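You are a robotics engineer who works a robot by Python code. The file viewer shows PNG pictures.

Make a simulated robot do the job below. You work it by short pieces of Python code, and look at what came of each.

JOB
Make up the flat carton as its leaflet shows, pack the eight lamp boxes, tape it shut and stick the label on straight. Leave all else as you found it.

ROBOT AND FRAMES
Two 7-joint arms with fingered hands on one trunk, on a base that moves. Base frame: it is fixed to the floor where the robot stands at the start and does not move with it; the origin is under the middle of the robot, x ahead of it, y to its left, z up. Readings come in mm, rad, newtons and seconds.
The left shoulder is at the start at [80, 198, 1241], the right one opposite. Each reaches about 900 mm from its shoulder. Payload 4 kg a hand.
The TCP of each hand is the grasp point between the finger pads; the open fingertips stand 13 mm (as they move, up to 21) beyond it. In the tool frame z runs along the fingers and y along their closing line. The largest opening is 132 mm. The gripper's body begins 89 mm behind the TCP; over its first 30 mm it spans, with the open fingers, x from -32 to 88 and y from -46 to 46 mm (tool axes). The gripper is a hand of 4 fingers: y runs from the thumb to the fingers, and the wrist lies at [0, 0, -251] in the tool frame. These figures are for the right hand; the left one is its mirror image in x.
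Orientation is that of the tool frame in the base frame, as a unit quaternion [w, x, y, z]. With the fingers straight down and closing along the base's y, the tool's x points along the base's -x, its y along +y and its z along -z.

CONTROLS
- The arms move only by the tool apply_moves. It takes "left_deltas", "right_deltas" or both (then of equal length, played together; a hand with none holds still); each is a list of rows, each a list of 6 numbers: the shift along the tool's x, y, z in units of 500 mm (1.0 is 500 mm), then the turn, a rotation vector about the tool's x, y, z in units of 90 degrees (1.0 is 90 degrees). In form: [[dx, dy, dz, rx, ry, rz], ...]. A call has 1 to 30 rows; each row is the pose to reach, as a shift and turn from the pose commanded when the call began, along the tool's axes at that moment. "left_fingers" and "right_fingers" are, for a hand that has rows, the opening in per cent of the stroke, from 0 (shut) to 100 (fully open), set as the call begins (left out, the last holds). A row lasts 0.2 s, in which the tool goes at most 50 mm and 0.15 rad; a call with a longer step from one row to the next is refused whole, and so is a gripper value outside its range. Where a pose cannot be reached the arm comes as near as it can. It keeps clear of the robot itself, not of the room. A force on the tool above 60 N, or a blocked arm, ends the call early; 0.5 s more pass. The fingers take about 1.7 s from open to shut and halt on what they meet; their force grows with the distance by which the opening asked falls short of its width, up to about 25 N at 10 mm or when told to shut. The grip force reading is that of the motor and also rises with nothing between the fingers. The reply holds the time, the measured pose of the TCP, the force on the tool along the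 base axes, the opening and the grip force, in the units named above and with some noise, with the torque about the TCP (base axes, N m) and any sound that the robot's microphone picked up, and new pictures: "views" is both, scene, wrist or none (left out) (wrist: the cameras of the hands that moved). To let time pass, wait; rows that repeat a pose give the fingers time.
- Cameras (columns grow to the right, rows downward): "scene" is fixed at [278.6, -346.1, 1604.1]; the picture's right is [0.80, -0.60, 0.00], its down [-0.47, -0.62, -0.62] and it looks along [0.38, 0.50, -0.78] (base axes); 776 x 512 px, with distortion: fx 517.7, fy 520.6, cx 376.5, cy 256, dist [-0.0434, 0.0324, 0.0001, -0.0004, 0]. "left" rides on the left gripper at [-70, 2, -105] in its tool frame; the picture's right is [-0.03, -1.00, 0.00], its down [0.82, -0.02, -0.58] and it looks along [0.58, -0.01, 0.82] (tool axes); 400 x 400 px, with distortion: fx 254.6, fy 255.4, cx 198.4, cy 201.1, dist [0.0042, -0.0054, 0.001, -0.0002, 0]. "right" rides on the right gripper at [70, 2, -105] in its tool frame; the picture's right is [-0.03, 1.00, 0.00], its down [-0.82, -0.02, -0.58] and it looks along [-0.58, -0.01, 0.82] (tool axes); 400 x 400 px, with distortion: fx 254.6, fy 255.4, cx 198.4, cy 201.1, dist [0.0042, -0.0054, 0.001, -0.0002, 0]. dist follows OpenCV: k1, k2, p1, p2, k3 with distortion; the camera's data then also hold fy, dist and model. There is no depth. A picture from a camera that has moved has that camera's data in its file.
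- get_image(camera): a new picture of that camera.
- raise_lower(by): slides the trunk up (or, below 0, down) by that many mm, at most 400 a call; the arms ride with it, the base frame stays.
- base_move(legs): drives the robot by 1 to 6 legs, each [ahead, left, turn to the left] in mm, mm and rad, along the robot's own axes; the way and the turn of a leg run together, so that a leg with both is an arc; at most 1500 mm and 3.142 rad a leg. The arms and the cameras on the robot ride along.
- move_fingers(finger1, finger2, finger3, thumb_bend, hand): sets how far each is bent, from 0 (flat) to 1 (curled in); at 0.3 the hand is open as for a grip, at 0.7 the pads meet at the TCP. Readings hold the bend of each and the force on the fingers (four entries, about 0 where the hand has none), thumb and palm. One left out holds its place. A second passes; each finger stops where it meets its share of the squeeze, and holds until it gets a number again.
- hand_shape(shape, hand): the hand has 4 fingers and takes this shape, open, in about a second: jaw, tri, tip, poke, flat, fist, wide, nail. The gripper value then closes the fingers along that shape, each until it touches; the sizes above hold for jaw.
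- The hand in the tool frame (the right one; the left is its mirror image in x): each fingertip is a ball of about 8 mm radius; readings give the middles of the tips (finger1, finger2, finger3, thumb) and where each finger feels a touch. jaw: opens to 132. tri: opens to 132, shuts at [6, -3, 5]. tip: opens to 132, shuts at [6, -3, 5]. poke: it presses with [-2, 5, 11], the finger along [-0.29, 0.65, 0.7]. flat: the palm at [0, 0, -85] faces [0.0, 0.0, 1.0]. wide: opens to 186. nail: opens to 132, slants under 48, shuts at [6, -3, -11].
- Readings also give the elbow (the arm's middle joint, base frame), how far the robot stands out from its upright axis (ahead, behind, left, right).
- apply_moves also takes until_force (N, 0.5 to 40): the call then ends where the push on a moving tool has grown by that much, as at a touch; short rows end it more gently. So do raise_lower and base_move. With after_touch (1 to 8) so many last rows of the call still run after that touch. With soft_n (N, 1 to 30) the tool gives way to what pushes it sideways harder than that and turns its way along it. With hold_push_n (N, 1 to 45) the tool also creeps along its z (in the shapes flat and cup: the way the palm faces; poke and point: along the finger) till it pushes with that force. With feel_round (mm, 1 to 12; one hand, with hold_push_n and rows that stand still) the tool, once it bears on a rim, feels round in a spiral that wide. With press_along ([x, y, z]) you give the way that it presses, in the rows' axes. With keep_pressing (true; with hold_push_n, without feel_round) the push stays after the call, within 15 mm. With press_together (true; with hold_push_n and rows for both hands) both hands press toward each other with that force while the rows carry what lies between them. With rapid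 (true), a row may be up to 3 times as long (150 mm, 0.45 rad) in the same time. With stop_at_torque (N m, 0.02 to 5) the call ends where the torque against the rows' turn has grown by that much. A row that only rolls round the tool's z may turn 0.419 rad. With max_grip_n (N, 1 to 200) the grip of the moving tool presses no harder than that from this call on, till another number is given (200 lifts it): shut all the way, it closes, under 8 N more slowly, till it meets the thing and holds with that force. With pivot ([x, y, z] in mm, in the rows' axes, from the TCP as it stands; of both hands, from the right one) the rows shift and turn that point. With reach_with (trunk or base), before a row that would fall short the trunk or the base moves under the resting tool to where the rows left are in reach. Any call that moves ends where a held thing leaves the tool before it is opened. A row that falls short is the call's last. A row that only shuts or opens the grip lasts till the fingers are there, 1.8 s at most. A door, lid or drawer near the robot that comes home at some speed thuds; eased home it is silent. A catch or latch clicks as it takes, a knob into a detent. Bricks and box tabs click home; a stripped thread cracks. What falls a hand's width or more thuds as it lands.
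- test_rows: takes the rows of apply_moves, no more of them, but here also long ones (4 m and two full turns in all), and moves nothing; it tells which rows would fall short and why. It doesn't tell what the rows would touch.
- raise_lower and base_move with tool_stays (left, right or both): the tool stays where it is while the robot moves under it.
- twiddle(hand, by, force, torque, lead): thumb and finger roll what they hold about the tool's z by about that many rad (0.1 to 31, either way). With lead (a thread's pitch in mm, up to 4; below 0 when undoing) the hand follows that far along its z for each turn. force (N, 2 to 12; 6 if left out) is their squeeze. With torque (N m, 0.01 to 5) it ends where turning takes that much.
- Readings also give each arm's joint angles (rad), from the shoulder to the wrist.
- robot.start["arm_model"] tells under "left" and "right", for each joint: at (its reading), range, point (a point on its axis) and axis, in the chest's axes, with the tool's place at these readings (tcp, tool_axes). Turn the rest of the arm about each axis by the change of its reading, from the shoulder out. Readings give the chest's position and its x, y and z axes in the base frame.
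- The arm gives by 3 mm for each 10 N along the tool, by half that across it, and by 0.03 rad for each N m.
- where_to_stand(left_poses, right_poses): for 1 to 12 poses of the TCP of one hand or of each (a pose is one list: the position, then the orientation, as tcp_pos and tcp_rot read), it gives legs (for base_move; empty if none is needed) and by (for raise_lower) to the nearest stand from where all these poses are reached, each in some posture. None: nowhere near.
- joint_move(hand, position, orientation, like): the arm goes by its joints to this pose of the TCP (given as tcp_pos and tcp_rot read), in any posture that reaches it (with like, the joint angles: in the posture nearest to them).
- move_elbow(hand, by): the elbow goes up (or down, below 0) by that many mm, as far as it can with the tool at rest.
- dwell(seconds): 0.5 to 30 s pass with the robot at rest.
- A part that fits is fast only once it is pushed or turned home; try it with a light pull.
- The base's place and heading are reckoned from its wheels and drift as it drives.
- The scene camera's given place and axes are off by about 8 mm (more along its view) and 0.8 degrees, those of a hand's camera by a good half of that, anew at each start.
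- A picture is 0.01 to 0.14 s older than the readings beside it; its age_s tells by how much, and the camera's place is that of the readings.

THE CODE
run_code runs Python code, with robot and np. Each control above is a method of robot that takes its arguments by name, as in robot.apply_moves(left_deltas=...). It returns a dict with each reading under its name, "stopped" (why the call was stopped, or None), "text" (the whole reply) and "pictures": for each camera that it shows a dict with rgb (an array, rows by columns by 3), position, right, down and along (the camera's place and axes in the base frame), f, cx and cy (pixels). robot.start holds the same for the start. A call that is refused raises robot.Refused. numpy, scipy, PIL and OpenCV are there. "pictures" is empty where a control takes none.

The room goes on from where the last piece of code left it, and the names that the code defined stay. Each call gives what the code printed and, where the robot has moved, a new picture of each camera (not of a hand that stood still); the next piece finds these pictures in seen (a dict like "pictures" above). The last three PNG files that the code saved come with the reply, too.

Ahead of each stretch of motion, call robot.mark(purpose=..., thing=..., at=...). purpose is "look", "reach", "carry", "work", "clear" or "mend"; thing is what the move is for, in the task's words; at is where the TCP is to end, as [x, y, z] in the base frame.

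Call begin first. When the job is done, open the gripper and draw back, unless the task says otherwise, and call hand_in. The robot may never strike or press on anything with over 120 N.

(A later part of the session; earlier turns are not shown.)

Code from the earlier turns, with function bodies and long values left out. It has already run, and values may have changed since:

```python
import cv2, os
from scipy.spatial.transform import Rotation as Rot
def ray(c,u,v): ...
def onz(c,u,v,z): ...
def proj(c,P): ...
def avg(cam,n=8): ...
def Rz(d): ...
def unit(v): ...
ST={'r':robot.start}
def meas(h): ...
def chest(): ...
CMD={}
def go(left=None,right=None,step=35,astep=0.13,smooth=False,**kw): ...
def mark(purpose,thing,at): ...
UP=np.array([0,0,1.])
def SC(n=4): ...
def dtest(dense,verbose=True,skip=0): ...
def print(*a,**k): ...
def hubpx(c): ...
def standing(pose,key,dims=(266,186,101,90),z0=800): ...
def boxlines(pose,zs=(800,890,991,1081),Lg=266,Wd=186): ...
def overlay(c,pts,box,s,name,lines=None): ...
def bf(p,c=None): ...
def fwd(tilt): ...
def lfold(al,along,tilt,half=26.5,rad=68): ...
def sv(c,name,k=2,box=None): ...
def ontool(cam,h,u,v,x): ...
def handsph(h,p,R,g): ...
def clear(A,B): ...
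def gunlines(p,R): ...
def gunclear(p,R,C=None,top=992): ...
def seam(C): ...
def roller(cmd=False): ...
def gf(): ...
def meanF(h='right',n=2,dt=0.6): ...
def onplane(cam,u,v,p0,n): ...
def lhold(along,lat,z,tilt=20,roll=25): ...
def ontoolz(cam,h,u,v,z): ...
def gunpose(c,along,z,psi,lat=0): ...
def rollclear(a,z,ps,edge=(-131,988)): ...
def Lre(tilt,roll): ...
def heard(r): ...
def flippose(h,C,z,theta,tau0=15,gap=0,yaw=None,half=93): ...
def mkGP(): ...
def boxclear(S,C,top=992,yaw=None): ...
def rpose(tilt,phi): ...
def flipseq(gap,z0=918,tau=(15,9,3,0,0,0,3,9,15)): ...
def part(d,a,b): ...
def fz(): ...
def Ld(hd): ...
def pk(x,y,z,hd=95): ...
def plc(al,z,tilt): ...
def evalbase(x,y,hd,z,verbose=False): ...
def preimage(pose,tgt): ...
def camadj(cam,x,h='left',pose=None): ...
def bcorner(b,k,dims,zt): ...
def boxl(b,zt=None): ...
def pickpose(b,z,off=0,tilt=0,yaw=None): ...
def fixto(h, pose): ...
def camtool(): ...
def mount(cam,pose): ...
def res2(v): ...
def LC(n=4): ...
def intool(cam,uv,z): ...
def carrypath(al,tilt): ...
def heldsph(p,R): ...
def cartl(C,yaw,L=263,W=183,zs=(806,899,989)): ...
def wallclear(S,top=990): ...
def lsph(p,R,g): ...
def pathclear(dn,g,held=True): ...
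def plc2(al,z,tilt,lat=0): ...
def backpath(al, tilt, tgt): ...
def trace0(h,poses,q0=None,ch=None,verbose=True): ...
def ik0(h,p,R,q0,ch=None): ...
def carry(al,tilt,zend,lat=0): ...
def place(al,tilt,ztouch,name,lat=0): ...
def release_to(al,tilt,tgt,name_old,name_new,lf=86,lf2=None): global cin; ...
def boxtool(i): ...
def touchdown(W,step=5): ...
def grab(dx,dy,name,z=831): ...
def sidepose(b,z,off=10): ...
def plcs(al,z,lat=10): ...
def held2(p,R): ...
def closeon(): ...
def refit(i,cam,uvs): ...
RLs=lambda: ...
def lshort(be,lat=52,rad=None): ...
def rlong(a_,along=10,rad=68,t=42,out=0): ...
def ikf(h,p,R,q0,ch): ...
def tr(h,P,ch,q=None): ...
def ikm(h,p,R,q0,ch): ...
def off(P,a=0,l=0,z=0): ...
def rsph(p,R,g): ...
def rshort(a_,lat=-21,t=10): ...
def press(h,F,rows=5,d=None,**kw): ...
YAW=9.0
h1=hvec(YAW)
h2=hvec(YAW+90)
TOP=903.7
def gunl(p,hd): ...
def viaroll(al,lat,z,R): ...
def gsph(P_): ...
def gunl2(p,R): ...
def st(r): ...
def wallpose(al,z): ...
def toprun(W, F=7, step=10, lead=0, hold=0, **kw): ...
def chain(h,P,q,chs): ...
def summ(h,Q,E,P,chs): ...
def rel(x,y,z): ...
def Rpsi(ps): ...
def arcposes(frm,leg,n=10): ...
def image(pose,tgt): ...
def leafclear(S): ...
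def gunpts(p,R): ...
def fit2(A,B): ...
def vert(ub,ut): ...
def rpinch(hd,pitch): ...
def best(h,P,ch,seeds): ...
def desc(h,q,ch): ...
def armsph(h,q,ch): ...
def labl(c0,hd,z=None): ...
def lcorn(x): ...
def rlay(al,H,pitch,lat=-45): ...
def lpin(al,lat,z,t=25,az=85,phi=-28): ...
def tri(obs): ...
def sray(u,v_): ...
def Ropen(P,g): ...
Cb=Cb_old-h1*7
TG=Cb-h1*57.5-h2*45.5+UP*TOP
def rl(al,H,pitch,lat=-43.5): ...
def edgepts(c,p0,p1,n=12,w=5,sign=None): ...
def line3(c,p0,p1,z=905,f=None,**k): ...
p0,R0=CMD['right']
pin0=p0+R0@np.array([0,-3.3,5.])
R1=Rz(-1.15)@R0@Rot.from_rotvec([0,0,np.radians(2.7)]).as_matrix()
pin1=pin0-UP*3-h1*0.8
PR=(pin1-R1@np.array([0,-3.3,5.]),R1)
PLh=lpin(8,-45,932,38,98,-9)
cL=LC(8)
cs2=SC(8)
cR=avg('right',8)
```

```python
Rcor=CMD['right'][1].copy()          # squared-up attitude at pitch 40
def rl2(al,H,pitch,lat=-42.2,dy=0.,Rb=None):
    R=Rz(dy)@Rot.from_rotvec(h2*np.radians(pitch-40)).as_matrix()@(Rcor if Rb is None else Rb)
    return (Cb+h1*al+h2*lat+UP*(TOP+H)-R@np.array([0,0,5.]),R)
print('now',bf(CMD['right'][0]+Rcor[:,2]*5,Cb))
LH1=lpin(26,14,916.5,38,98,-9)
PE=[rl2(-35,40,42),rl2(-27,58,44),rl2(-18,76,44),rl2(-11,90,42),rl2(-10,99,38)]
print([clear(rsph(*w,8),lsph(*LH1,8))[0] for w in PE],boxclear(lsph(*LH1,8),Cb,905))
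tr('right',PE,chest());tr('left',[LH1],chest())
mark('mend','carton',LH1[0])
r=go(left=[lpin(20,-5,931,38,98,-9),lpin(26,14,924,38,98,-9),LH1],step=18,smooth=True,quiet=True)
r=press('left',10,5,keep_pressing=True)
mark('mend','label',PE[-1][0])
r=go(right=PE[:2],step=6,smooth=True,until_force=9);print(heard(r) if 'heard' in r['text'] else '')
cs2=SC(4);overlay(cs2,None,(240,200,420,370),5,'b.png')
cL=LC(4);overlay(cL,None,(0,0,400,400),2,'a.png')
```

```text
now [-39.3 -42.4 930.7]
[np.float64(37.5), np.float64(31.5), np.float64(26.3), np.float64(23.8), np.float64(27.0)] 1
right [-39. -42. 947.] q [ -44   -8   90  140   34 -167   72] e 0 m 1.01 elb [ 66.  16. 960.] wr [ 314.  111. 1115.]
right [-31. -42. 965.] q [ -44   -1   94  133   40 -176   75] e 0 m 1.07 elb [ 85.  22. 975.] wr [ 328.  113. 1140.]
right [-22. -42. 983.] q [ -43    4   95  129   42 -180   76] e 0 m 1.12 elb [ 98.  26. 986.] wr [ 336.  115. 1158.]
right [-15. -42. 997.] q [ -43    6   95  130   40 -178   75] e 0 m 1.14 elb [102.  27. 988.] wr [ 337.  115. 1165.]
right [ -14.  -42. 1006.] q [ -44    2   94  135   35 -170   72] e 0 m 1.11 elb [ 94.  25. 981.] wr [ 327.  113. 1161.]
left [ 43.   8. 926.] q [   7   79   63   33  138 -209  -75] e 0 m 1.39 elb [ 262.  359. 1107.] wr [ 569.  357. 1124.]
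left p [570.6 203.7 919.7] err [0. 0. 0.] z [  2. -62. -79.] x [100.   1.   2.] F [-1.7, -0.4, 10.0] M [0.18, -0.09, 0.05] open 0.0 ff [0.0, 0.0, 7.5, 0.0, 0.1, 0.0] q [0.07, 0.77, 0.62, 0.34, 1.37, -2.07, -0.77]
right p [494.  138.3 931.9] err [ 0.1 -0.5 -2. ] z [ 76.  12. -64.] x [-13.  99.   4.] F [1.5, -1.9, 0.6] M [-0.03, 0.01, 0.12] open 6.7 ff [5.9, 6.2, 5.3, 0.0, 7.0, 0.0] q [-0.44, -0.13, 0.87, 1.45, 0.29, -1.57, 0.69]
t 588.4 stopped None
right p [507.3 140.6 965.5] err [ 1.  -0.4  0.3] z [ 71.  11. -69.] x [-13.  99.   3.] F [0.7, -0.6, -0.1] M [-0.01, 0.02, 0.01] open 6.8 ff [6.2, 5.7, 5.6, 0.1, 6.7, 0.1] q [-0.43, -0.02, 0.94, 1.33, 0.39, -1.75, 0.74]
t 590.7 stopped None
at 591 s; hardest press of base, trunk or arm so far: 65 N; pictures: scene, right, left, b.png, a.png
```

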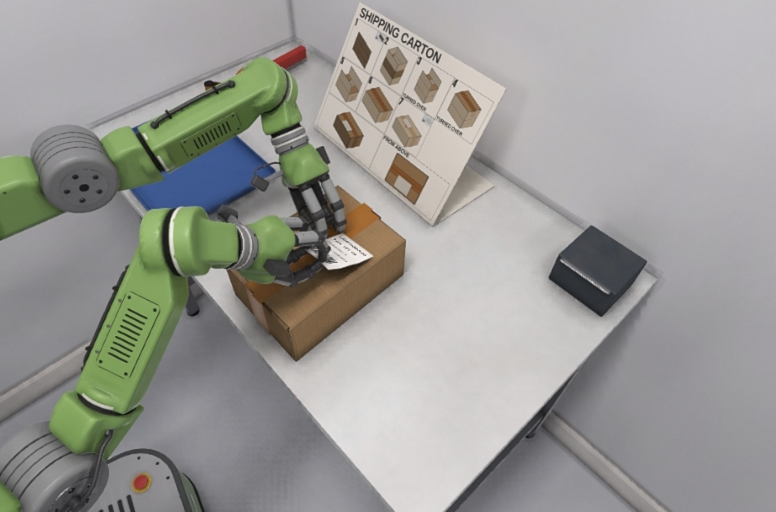

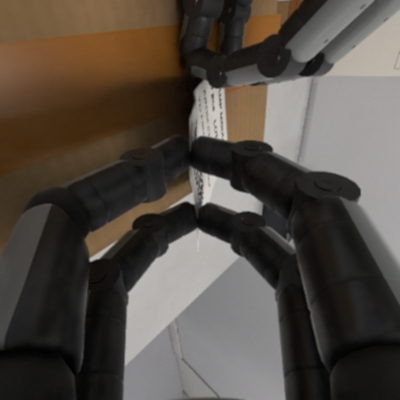

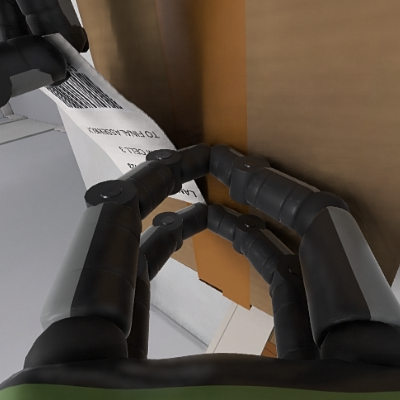

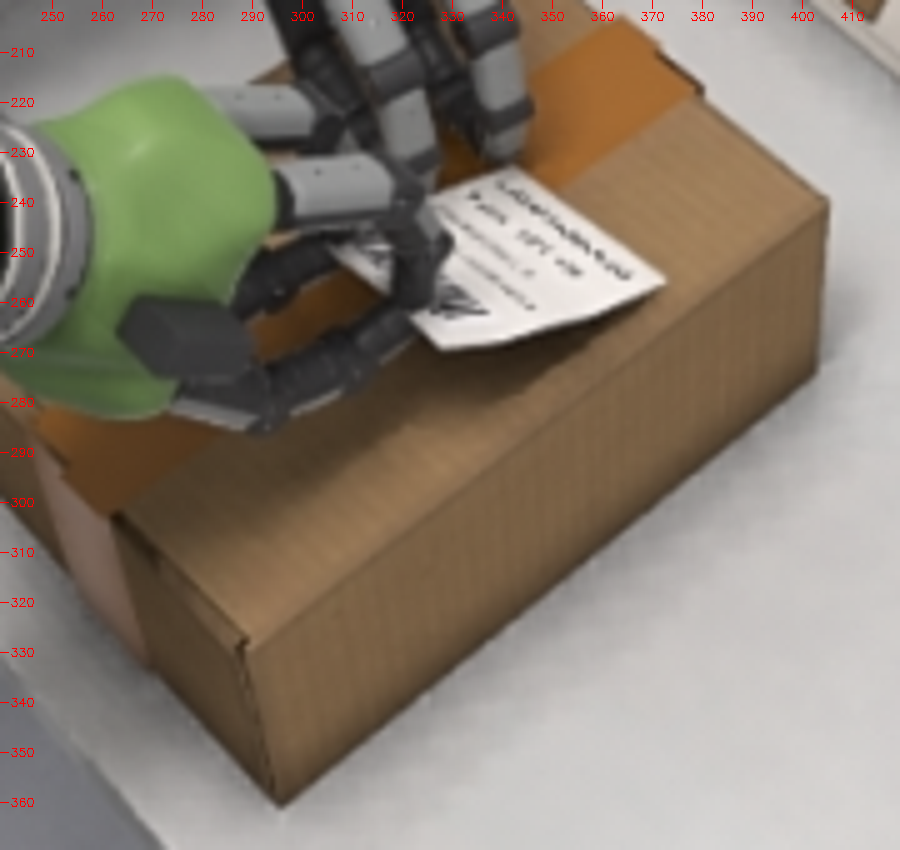

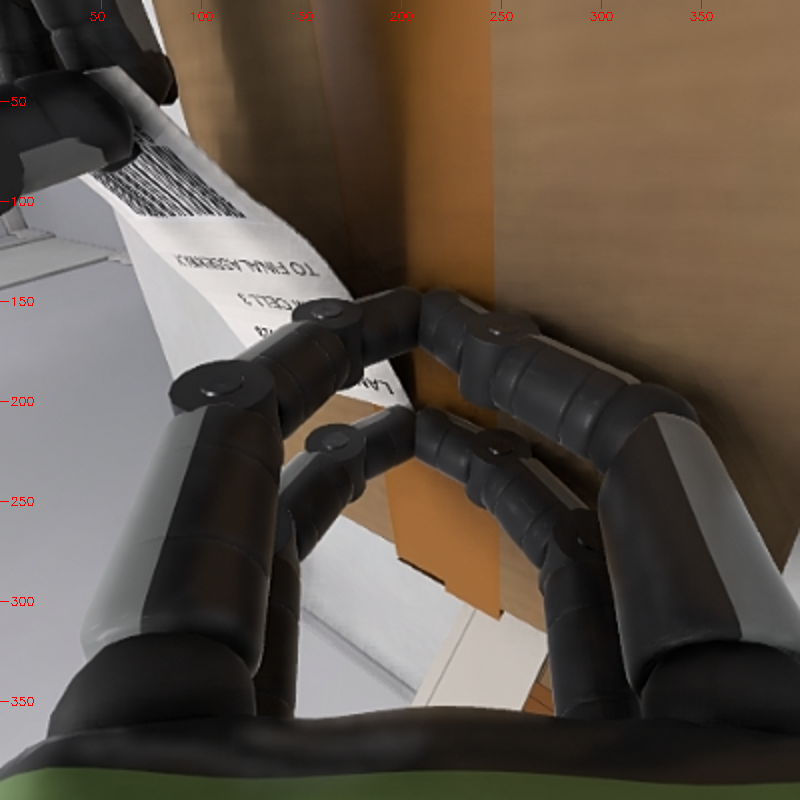

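```python
cs2=SC(10);cR=avg('right',8);cL=LC(8)
print('S label far',line3(cs2,(345,234.3),(370.5,254),f=1,w=2.5,n=25))
print('S flap far end',line3(cs2,(382,221),(403,237.5),f=1,w=2.5,n=25))
print('S flap near end',line3(cs2,(272,310),(286,325),f=1,w=1.5,n=20))
print('R far',line3(cR,(225,92),(227,138),w=2.5),'R flap far end',line3(cR,(266,92),(265,135),w=2.5))
print('S tape right',line3(cs2,(376,221.5),(354,236.5),f=1,w=2.5),line3(cs2,(266,300),(281,288),f=1,w=2.5))
print(ST['r']['right_fingertips'])
overlay(cR,None,(150,40,300,280),4,'c.png');overlay(cs2,None,(320,200,410,290),10,'b.png')
```

```text
S label far mid [ 61.5 -43.5] ends [ 60.3 -11.4] [ 62.9 -75. ] ang 2.6 rms 0.14
S flap far end mid [130.6 -61.6] ends [131.7 -34.3] [129.6 -88.5] ang -2.0 rms 0.11
S flap near end mid [-128.9  -66.3] ends [-129.3  -47.6] [-129.2  -84.8] ang -0.2 rms 0.15
R far mid [ 66.  -39.6] ends [ 64.7 -20.8] [ 67.5 -59.8] ang 4.5 rms 0.12 R flap far end mid [129.6 -55. ] ends [129.4 -34.1] [129.8 -77.2] ang 0.5 rms 0.20
S tape right mid [ 95.9 -24.6] ends [123.  -24.4] [ 69.3 -24.5] ang 0.1 rms 0.14 mid [-108.8  -24.7] ends [-124.6  -25.1] [-92.8 -24.9] ang 0.2 rms 0.26
[[18.1, 2.4, 1.6], [-17.7, 4.6, 2.7], [-17.9, -7.3, 3.9], [18.8, -8.8, 2.8]]
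at 591 s; hardest press of base, trunk or arm so far: 65 N; pictures: c.png, b.png
```

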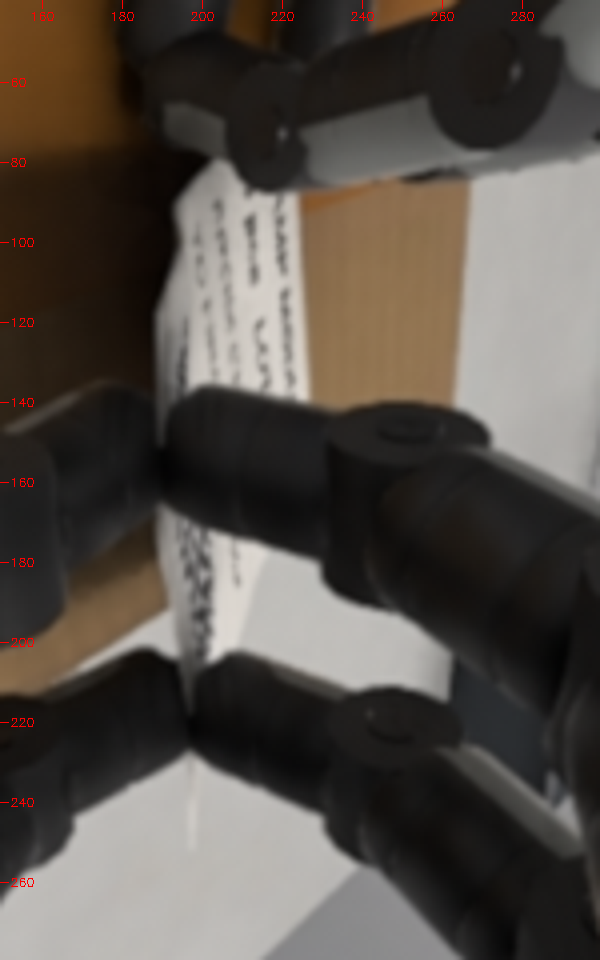

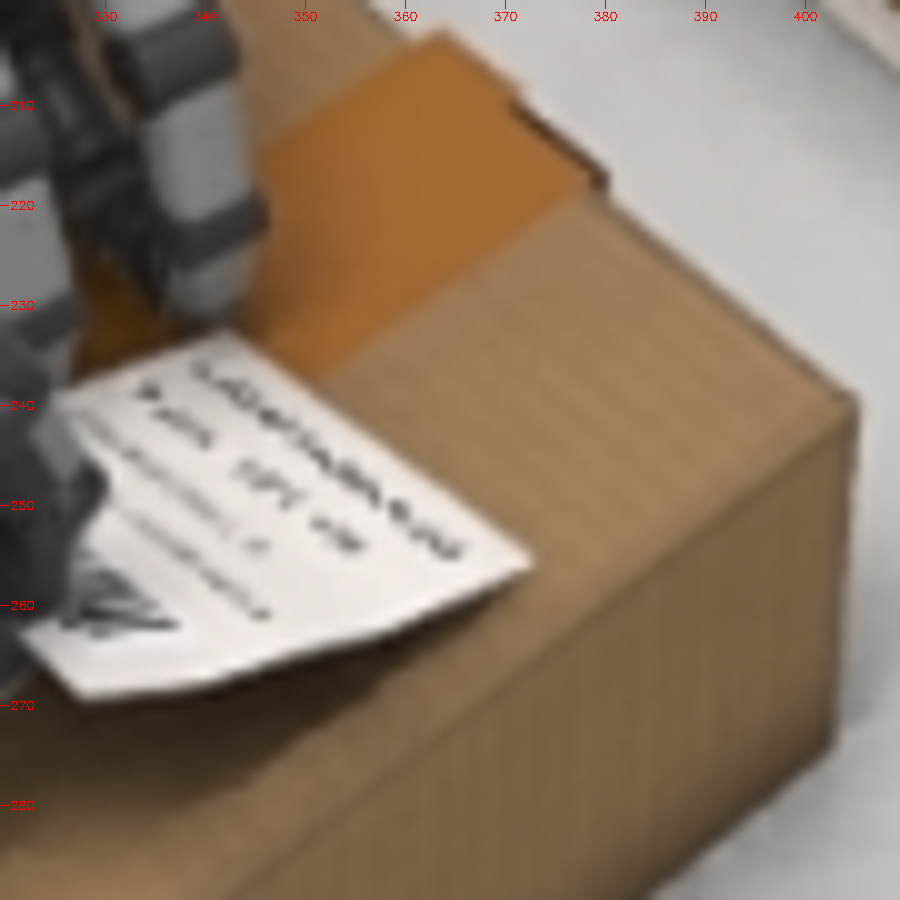

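```python
pL,RL_=meas('left')
def lcam_at(P):
    Q=P[1]@RL_.T;c=dict(cL);c['position']=P[0]+Q@(np.array(cL['position'])-pL)
    for k in('right','down','along'):c[k]=Q@np.array(cL[k])
    return c
E=[Cb+h1*54+h2*-6+UP*910,Cb+h1*54+h2*-85+UP*910]
for al,lat,z,t,az,phi in [(70,-5,945,38,80,-15),(66,0,945,38,75,-20),(60,-5,950,38,70,-20),(70,10,945,38,80,-10),(75,0,940,42,75,-15),(62,0,945,38,85,-12)]:
    P=lpin(al,lat,z,t,az,phi);q,e=ikf('left',*P,np.array(ST['r']['left_joint angles']),chest())
    print((al,lat,z,t,az,phi),np.round(proj(lcam_at(P),np.array(E))).tolist(),'e %.0f'%e,desc('left',q,chest()),clear(rsph(*rl2(-36,60,18),8),lsph(*P,8))[0],np.round(bf(P[0],Cb)))
```

```text
(70, -5, 945, 38, 80, -15) [[258.0, 101.0], [156.0, 93.0]] e 0 q [   3   81   60   44  123 -191  -85] m 1.40 elb [ 262.  349. 1108.] 72.4 [ 85. -11. 958.]
(66, 0, 945, 38, 75, -20) [[246.0, 103.0], [149.0, 100.0]] e 0 q [   3   69   69   54  120 -192  -89] m 1.28 elb [ 248.  348. 1089.] 64.4 [ 80.  -6. 959.]
(60, -5, 950, 38, 70, -20) [[258.0, 106.0], [158.0, 100.0]] e 0 q [   1   60   76   62  116 -192  -85] m 1.19 elb [ 235.  343. 1076.] 57.2 [ 73. -11. 964.]
(70, 10, 945, 38, 80, -10) [[236.0, 100.0], [143.0, 86.0]] e 0 q [   6   79   63   43  124 -193  -79] m 1.38 elb [ 260.  357. 1107.] 77.4 [ 86.   5. 957.]
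(75, 0, 940, 42, 75, -15) [[248.0, 92.0], [149.0, 78.0]] e 0 q [   6   69   66   52  123 -184  -88] m 1.29 elb [ 249.  356. 1085.] 74.4 [ 90.  -4. 954.]
(62, 0, 945, 38, 85, -12) [[251.0, 118.0], [157.0, 106.0]] e 0 q [   5   84   59   39  127 -196  -81] m 1.43 elb [ 266.  353. 1115.] 68.2 [ 78.  -5. 957.]
at 591 s; hardest press of base, trunk or arm so far: 65 N; pictures: none, as the robot has not moved
```

```python
CMD['left']=(meas('left')[0],CMD['left'][1])
LV=lpin(62,0,951,38,85,-12)
pr=CMD['right']
WR=[pr,rl2(-25,72,38,dy=-0.5),rl2(-31,71,26,dy=-1),rl2(-37,61,18,dy=-1)]
WL=[lpin(28,28,921,38,98,-9),lpin(40,28,938,38,94,-10),lpin(54,14,949,38,89,-11),LV]
mark('mend','label',WR[-1][0])
r=go(left=WL,right=WR,step=12,astep=0.08,smooth=True)
cs2=SC(8);cR=avg('right',8);cL=LC(8)
overlay(cR,None,(130,40,280,280),4,'c.png');overlay(cs2,None,(290,200,410,300),8,'b.png');overlay(cL,None,(80,0,320,200),4,'a.png')
print(ST['r']['right_fingertips'])
```

```text
left p [607.6 192.9 954.9] err [-0.2 -1.4 -7.7] z [ 15. -60. -79.] x [99.  6. 14.] F [0.4, -0.6, -0.4] M [-0.01, -0.01, 0.02] open 0.0 ff [0.0, 0.0, 0.1, 0.0, 0.0, 0.0] q [0.04, 0.82, 0.61, 0.4, 1.28, -1.96, -0.8]
right p [495.5 138.7 966.8] err [ 0.2 -0.6  0.6] z [ 94.  13. -31.] x [-12.  99.   4.] F [-0.2, 0.6, 0.2] M [0.01, 0.05, 0.01] open 5.8 ff [5.4, 6.2, 5.6, 0.0, 6.1, 0.1] q [-0.48, -0.26, 0.72, 1.64, -0.06, -1.03, 0.62]
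t 592.8 stopped None
[[18.9, 2.3, 1.8], [-18.3, 3.4, 2.3], [-17.9, -7.3, 3.9], [18.8, -8.6, 4.0]]
at 593 s; hardest press of base, trunk or arm so far: 65 N; pictures: scene, right, left, c.png, b.png, a.png
```

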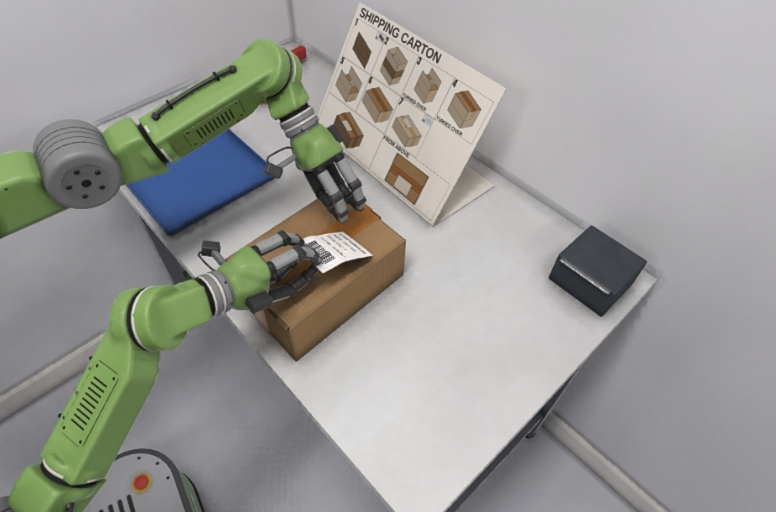

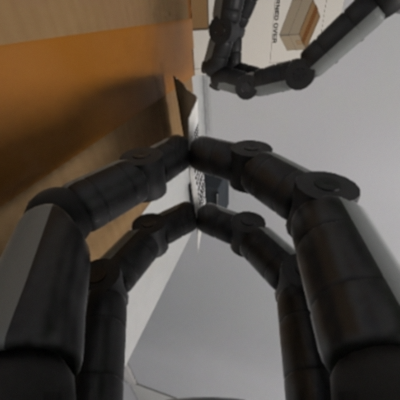

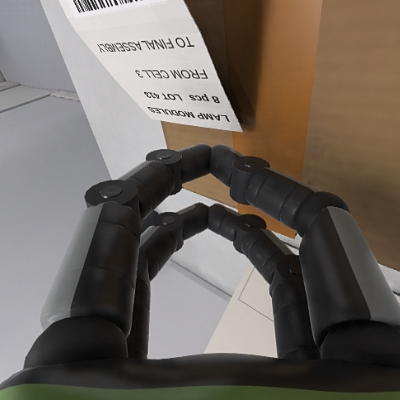

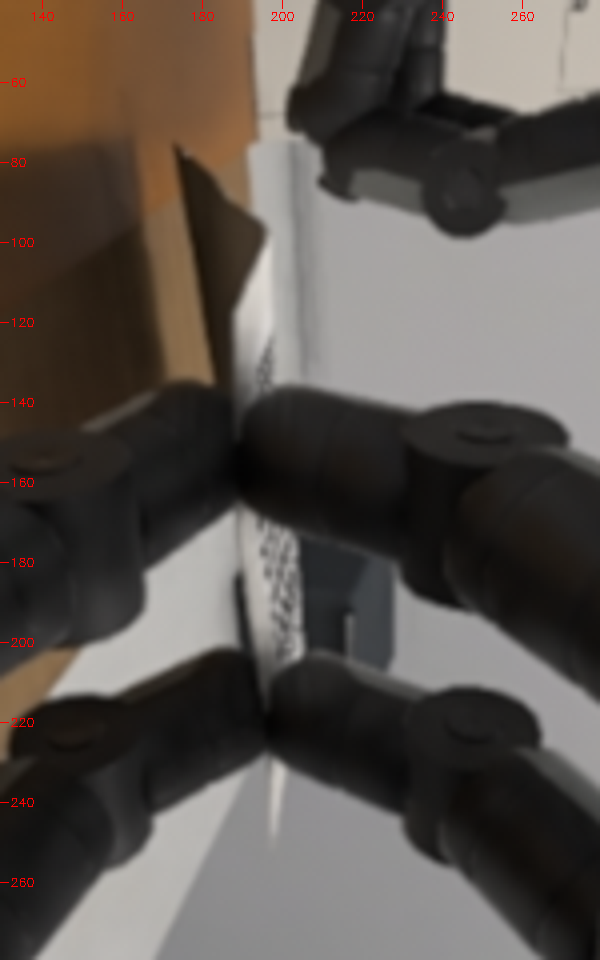

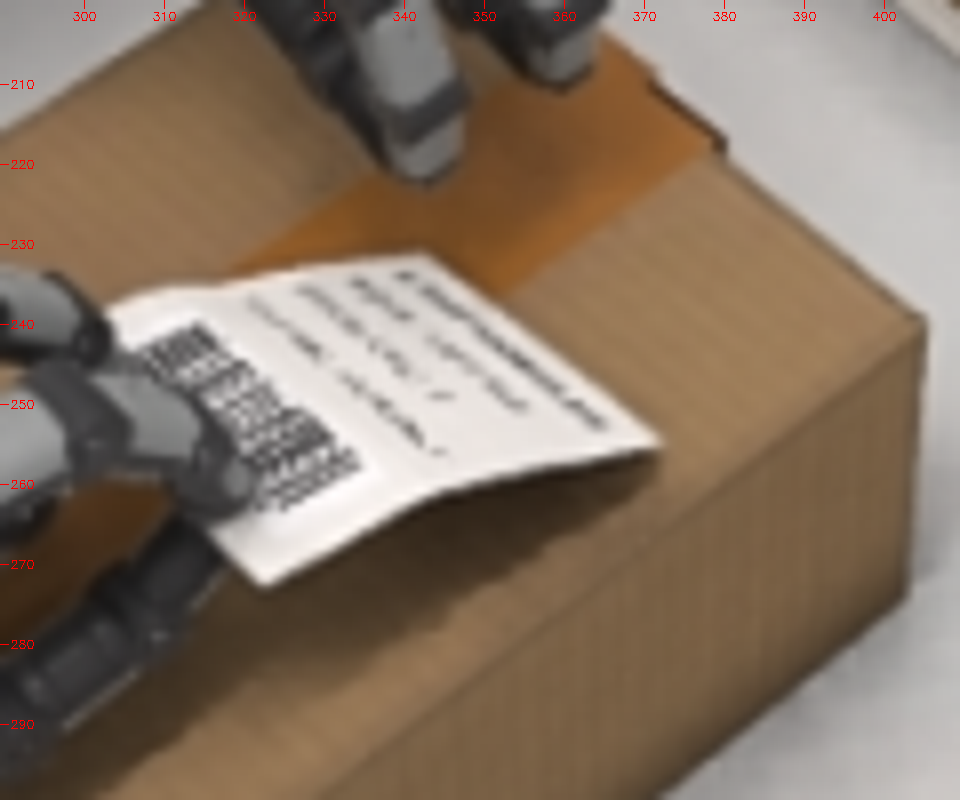

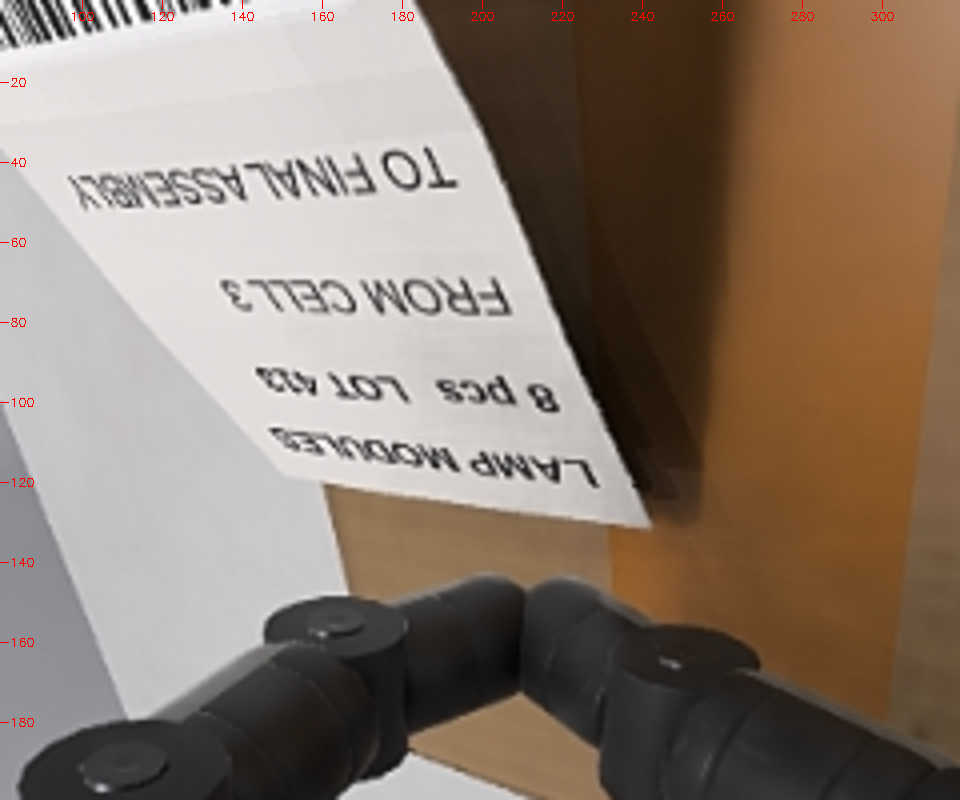

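```python
def tri2(r1,r2):
    (o1,d1),(o2,d2)=r1,r2;d1=unit(d1);d2=unit(d2)
    t=np.linalg.lstsq(np.c_[d1,-d2],o2-o1,rcond=None)[0];a=o1+d1*t[0];b=o2+d2*t[1];return np.round(bf((a+b)/2,Cb),1).tolist(),np.round(bf(a,Cb)-bf(b,Cb),1).tolist()
print('far left',tri2(sray(343,231),ray(cL,242.3,131.2)))
print('far right',tri2(sray(372.6,255),ray(cL,150.5,118.5)))
def plane(c,p0,p1,scene=False,**k):
    E=edgepts(c,p0,p1,**k);D=np.array([unit((sray(u,v) if scene else ray(c,u,v))[1]) for u,v in E]);return np.linalg.svd(D)[2][-1]
nS=plane(cs2,(345,232.7),(370.5,253.3),True,w=2.5,n=25);nL=plane(cL,(164,120.5),(238,130.5),w=3,n=25);nR=plane(cR,(174.5,80),(182.5,134),w=3,n=20)
B=np.c_[h1,h2,UP]
for nm,a,b in(('SL',nS,nL),('SR',nS,nR),('LR',nL,nR)):
    d=unit(np.cross(a,b))@B;d*=np.sign(d[1]);print(nm,'planes angle %.0f'%np.degrees(np.arccos(abs(a@b))),'yaw %.1f roll %.1f'%(np.degrees(np.arctan2(-d[0],d[1])),np.degrees(np.arcsin(d[2]))))
for nm,n in(('S',nS),('L',nL),('R',nR)): print(nm,np.round(n@B,3))
print('L tape l',line3(cL,(318,20),(303,170),w=4),'L tape r',line3(cL,(232,135),(233.5,150),w=3),'L carton',line3(cL,(161,123),(166,147),w=3))
print('R tape l',line3(cR,(10,42),(185,19.5),w=4,n=20))
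print(np.round(meas('right')[1].T@B,3))
```

```text
far left ([58.5, -9.6, 915.0], [-0.9, 0.0, -0.5])
far right ([58.1, -85.9, 917.3], [-2.4, 0.0, -1.3])
SL planes angle 3 yaw 4.5 roll 6.4
SR planes angle 36 yaw -1.5 roll -4.2
LR planes angle 39 yaw -0.7 roll -3.8
S [0.9 0.  0.5]
L [0.9 0.  0.5]
R [0.4 0.1 0.9]
L tape l mid [42.3 23.3] ends [ 9.9 23.1] [82.3 23.6] ang 0.3 rms 0.05 L tape r mid [ 73.5 -24.1] ends [ 68.1 -24.1] [ 79.3 -25.1] ang -4.2 rms 0.38 L carton mid [ 78.8 -91. ] ends [ 68.5 -91.2] [ 89.5 -91. ] ang 0.4 rms 0.08
R tape l mid [ 6.8 24.8] ends [-58.5  24.5] [123.5  24.9] ang 0.2 rms 0.14
[[ 0.   1.   0. ]
 [ 0.3 -0.1  1. ]
 [ 1.  -0.  -0.3]]
at 593 s; hardest press of base, trunk or arm so far: 65 N; pictures: none, as the robot has not moved
```

```python
Rcor2=Rot.from_rotvec(h1*np.radians(2.8)).as_matrix()@Rz(-1)@Rcor
P1=rl2(-38,48,19,lat=-43,Rb=Rcor2)
mark('mend','label',P1[0])
r=go(right=[P1],step=5,astep=0.02)
cs2=SC(8);cR=avg('right',8);cL=LC(8)
overlay(cR,None,(130,40,280,280),4,'c.png');overlay(cs2,None,(290,200,410,300),8,'b.png');overlay(cL,None,(80,0,320,200),4,'a.png')
```

```text
right p [495.6 137.5 952.1] err [ 1.1 -0.7 -1.2] z [ 93.  17. -32.] x [-14.  99.  10.] F [0.5, -0.2, 0.1] M [0.01, -0.02, 0.01] open 7.5 ff [6.1, 6.1, 5.6, 0.1, 6.0, 0.0] q [-0.46, -0.28, 0.71, 1.64, 0.01, -1.0, 0.61]
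t 594.4 stopped None
at 594 s; hardest press of base, trunk or arm so far: 65 N; pictures: scene, right, c.png, b.png, a.png
```

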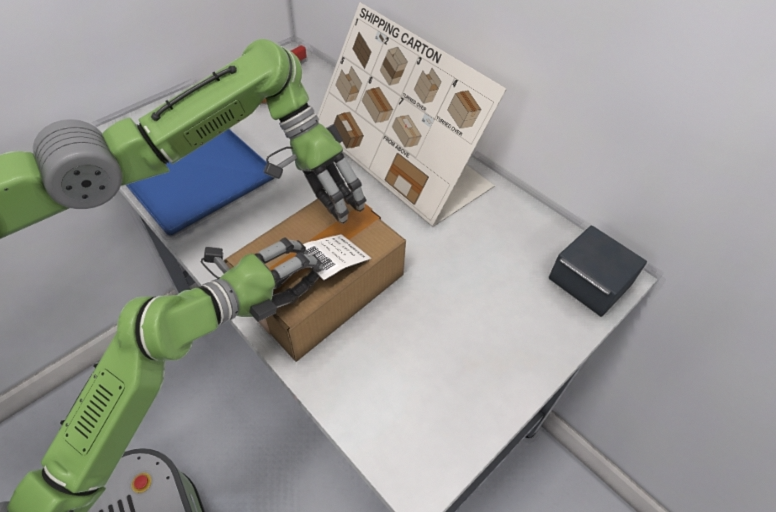

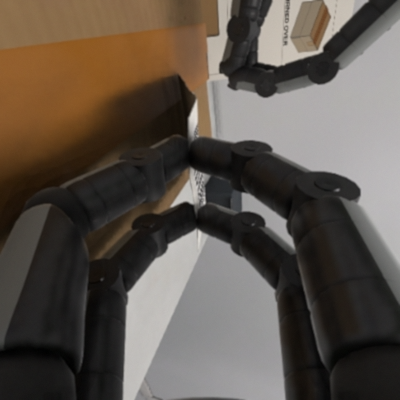

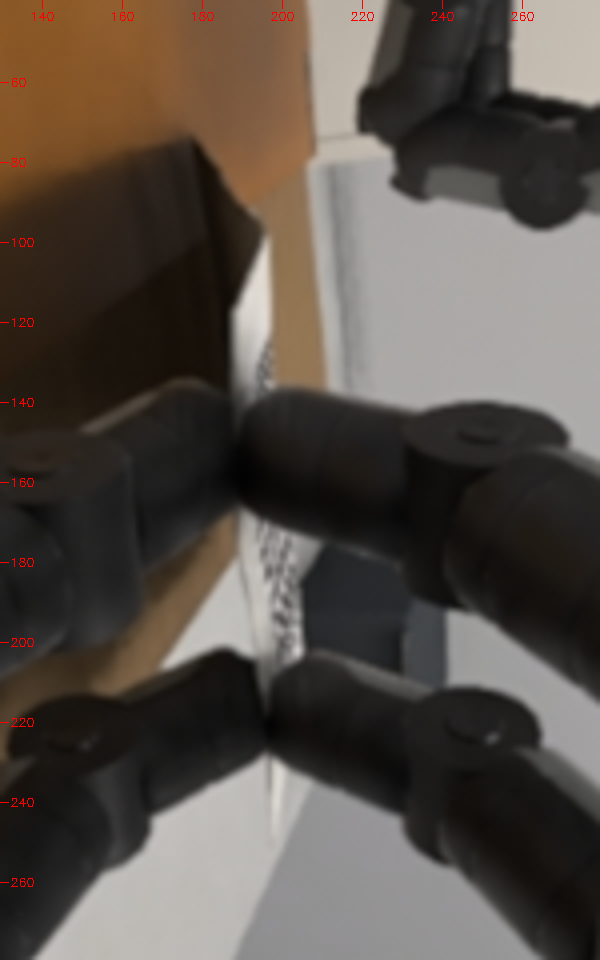

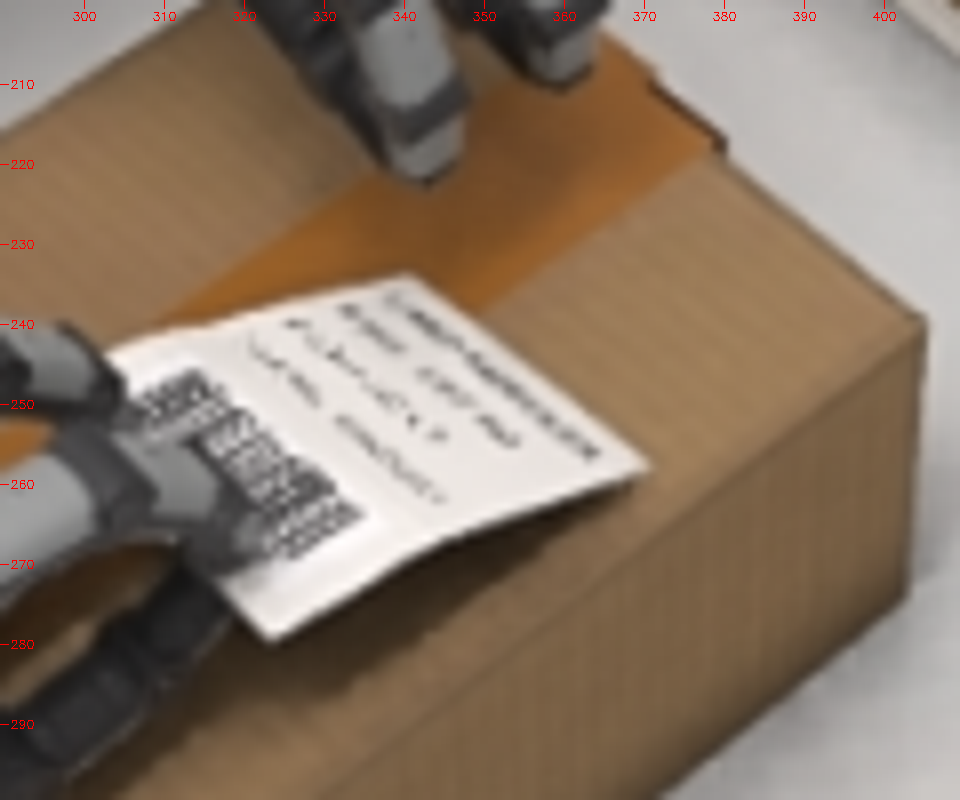

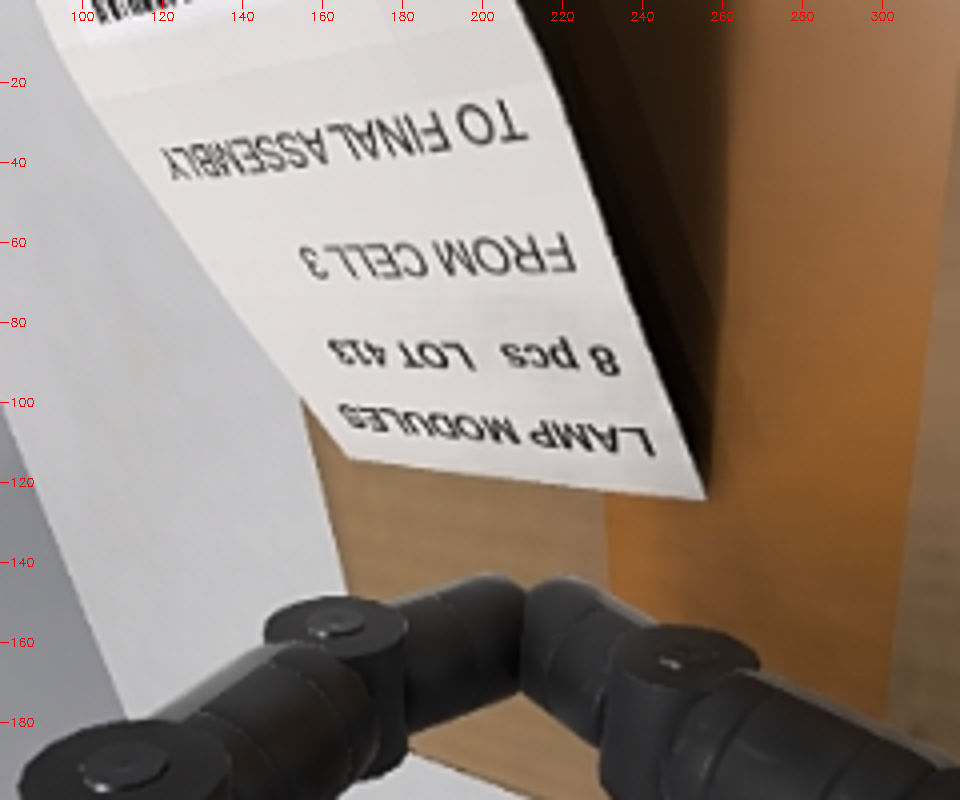

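```python
print('S label far',line3(cs2,(342.5,235),(369,256.3),f=1,w=2.5,n=25))
print('L label far',line3(cL,(169,114.2),(253,124),w=3,n=25))
print('far left',tri2(sray(340.8,233.5),ray(cL,256,124.2)),'far right',tri2(sray(371,258),ray(cL,166,113.7)))
print('hinge left',tri2(sray(316,239.7),ray(cL,219.5,22)) ,'hinge right',tri2(sray(345,267),ray(cL,101,23)))
```

```text
S label far mid [ 57.  -43.4] ends [56.5 -9.3] [ 57.4 -76.8] ang 0.8 rms 0.13
L label far mid [ 59.7 -40.6] ends [ 60.4 -78.7] [58.8 -7.8] ang 1.3 rms 0.11
far left ([57.1, -5.0, 906.0], [-1.4, 0.1, -0.7]) far right ([58.7, -81.4, 904.6], [-2.6, 0.1, -1.4])
hinge left ([3.0, -5.5, 934.0], [-2.8, 0.8, -0.8]) hinge right ([-2.1, -83.4, 935.5], [-1.4, 0.3, -0.5])
at 594 s; hardest press of base, trunk or arm so far: 65 N; pictures: none, as the robot has not moved
```

```python
CMD['left']=(meas('left')[0]+UP*1.5,CMD['left'][1])
WR=[rl2(-41.5,41,26,-43,-0.4,Rcor2),rl2(-42.5,34,33,-43,-0.7,Rcor2),rl2(-41.3,27.5,40,-43,-0.7,Rcor2)]
WL=[lpin(50,-15,952,38,89,-11),lpin(28,-35,946,38,94,-10),lpin(8,-45,932,38,98,-9)]
print([clear(rsph(*a,8),lsph(*b,8))[0] for a,b in zip(WR,WL)],[boxclear(rsph(*a,8),Cb,905) for a in WR])
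mark('mend','label',WR[-1][0])
r=go(left=WL,right=WR,step=14,astep=0.06,smooth=True)
cs2=SC(8);cR=avg('right',8);cL=LC(8)
overlay(cR,None,(130,40,300,280),4,'c.png');overlay(cs2,None,(290,200,410,300),8,'b.png');overlay(cL,None,(160,0,360,280),3.5,'a.png')
```

```text
[np.float64(63.3), np.float64(43.8), np.float64(21.9)] [14, 13, 8]
left p [563.4 141.7 939.8] err [ 0.6  0.9 -1.5] z [  1. -62. -79.] x [100.   0.   1.] F [0.1, 0.3, -0.5] M [0.0, -0.01, -0.03] open 0.0 ff [0.1, 0.0, 0.0, 0.1, 0.0, 0.0] q [-0.04, 0.76, 0.69, 0.34, 1.35, -2.04, -0.67]
right p [492.6 137.5 933.2] err [ 0.5 -0.4 -1.2] z [ 76.  13. -64.] x [-9. 99.  9.] F [-0.5, 1.3, 0.3] M [0.03, 0.0, 0.06] open 7.7 ff [5.9, 6.0, 5.6, 0.0, 6.1, 0.1] q [-0.44, -0.15, 0.89, 1.44, 0.31, -1.57, 0.74]
t 596.3 stopped None
at 596 s; hardest press of base, trunk or arm so far: 65 N; pictures: scene, right, left, c.png, b.png, a.png
```

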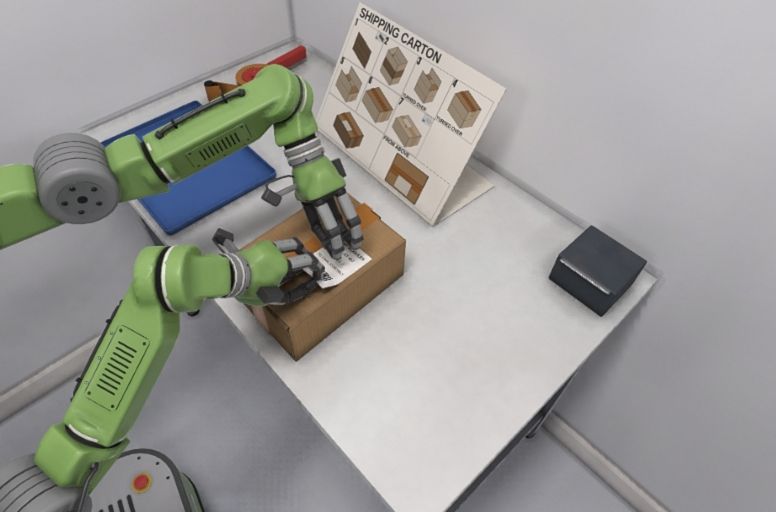

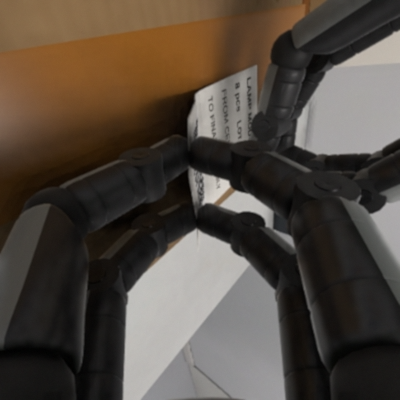

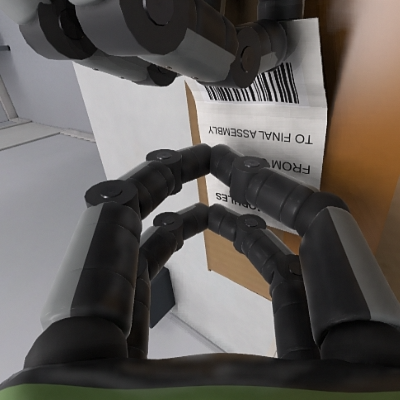

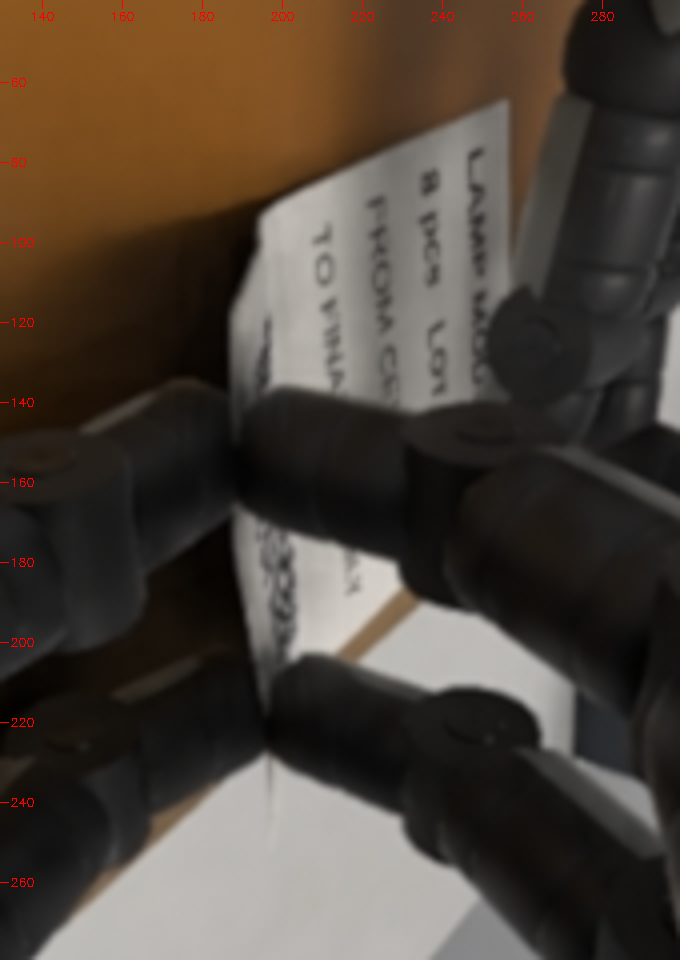

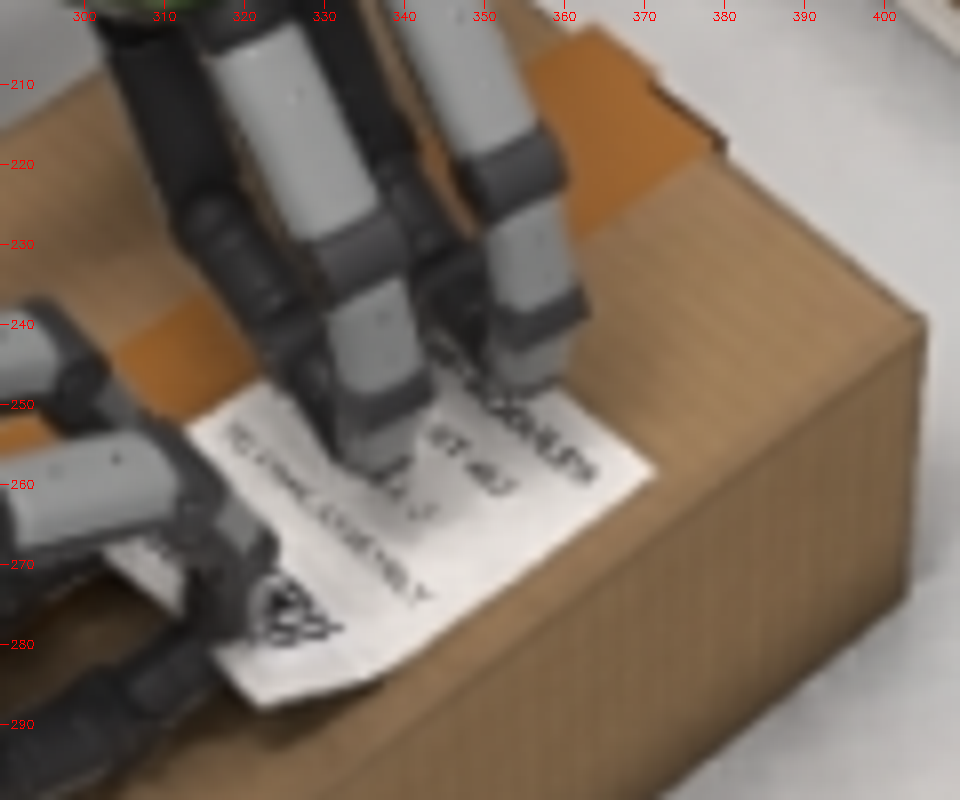

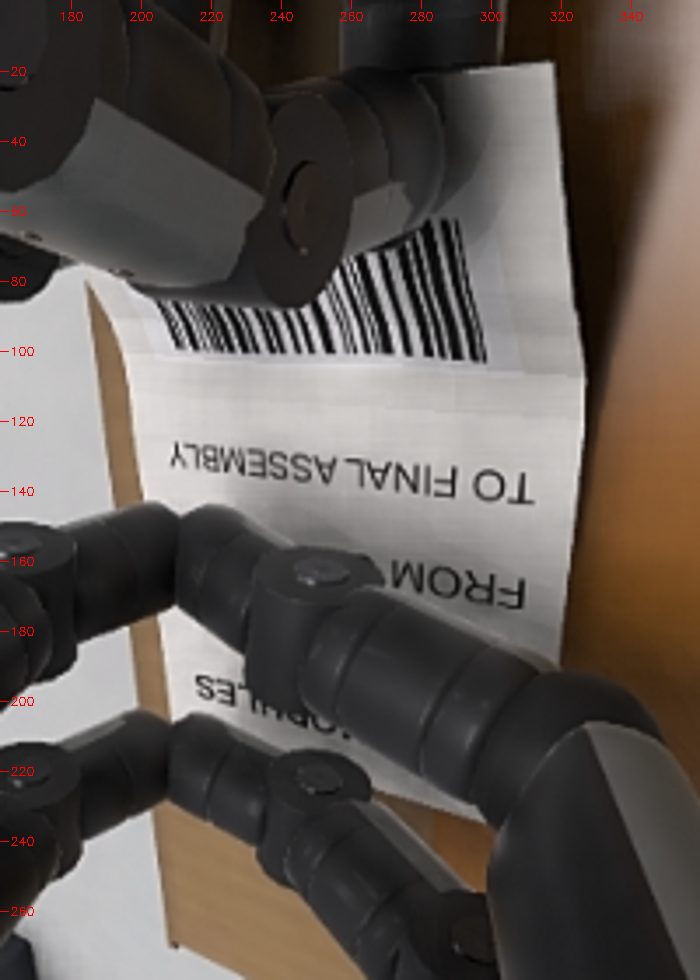

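```python
print('L left edge',line3(cL,(324.5,130),(319.5,187),w=3))
print('L right edge',line3(cL,(197,110),(200.5,140),w=3),line3(cL,(205.5,180),(208,200),w=3))
print('L carton edge',line3(cL,(186,95),(192,143),w=3),line3(cL,(204,235),(207.5,266),w=3))
print('S label right',line3(cs2,(369.5,260),(347,277),f=1,w=2.5))
print('S label far',line3(cs2,(361,249.7),(369.5,256.5),f=1,w=2.5))
print('R left edge',line3(cR,(205,87.5),(254,65),w=3),'R far',line3(cR,(256.5,67),(257,100),w=2))
```

```text
L left edge mid [11.3 -6.2] ends [-2.8 -6.7] [26.4 -5.7] ang 1.8 rms 0.05
L right edge mid [  0.4 -83.2] ends [ -9.  -83.3] [ 10.  -82.7] ang 1.9 rms 0.13 mid [ 47.1 -81.5] ends [ 39.  -81.7] [ 55.5 -81.3] ang 1.4 rms 0.07
L carton edge mid [ -2.9 -90.5] ends [-17.8 -90.7] [ 12.9 -90.3] ang 0.4 rms 0.08 mid [108.9 -89.9] ends [ 91.8 -90. ] [126.8 -89.7] ang 0.5 rms 0.10
S label right mid [ 25.8 -83.4] ends [ 51.9 -83.5] [  0.2 -82.6] ang -1.0 rms 0.25
S label far mid [ 57.1 -67.3] ends [ 57.1 -56.7] [ 57.2 -77.9] ang 0.2 rms 0.01
R left edge mid [27.7 -4.7] ends [ 1.7 -5.6] [57.1 -3.9] ang 1.7 rms 0.07 R far mid [ 60.8 -16.8] ends [60.9 -5.8] [ 60.6 -28.3] ang 0.1 rms 0.13
at 596 s; hardest press of base, trunk or arm so far: 65 N; pictures: none, as the robot has not moved
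```

```python
PL=lpin(7,-45,916,38,98,-9)
mark('work','label',PL[0])
r=go(left=[PL],step=9,quiet=True)
r=press('left',12,6,keep_pressing=True)
print(r['left_fingertips'],r['left_touch'],r['right_fingertips'])
p,R=meas('left');print((np.array(r['left_fingertips'])@R.T+p-Cb)@np.c_[h1,h2,UP])
cs2=SC(4);cR=avg('right',4);cL=LC(4)
overlay(cR,None,(130,40,300,280),4,'c.png');overlay(cs2,None,(290,200,410,300),8,'b.png');overlay(cL,None,(160,0,360,280),3.5,'a.png')
```

```text
left p [564.8 140.7 918.9] err [0. 0. 0.] z [  1. -62. -79.] x [100.   0.   2.] F [-3.9, 0.6, 12.8] M [0.13, 0.08, 0.03] open 0.0 ff [0.0, 0.0, 6.1, 0.0, 0.0, 0.0] q [-0.04, 0.75, 0.64, 0.35, 1.32, -1.99, -0.72]
right p [492.3 137.4 932.3] err [ 0.2 -0.5 -2.1] z [ 76.  13. -64.] x [-9. 99.  9.] F [2.2, 0.1, -2.8] M [-0.01, -0.02, -0.04] open 7.7 ff [5.0, 5.6, 5.3, 0.1, 6.0, 0.0] q [-0.43, -0.14, 0.88, 1.44, 0.31, -1.57, 0.74]
t 599.0 stopped None
[[-17.4, 5.4, 4.7], [18.1, 4.7, 5.6], [17.8, -3.4, 3.4], [-18.5, -3.4, 3.4]] [None, None, [18.7, -26.6, -3.9], None] [[18.9, 2.3, 1.8], [-18.4, 5.1, 2.5], [-17.9, -7.3, 3.9], [18.6, -9.9, 2.9]]
[[  8.9 -56.  918.3]
 [ 44.  -61.5 917.7]
 [ 44.9 -53.8 914.4]
 [  9.  -48.2 913.8]]
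at 599 s; hardest press of base, trunk or arm so far: 65 N; pictures: scene, left, c.png, b.png, a.png
```

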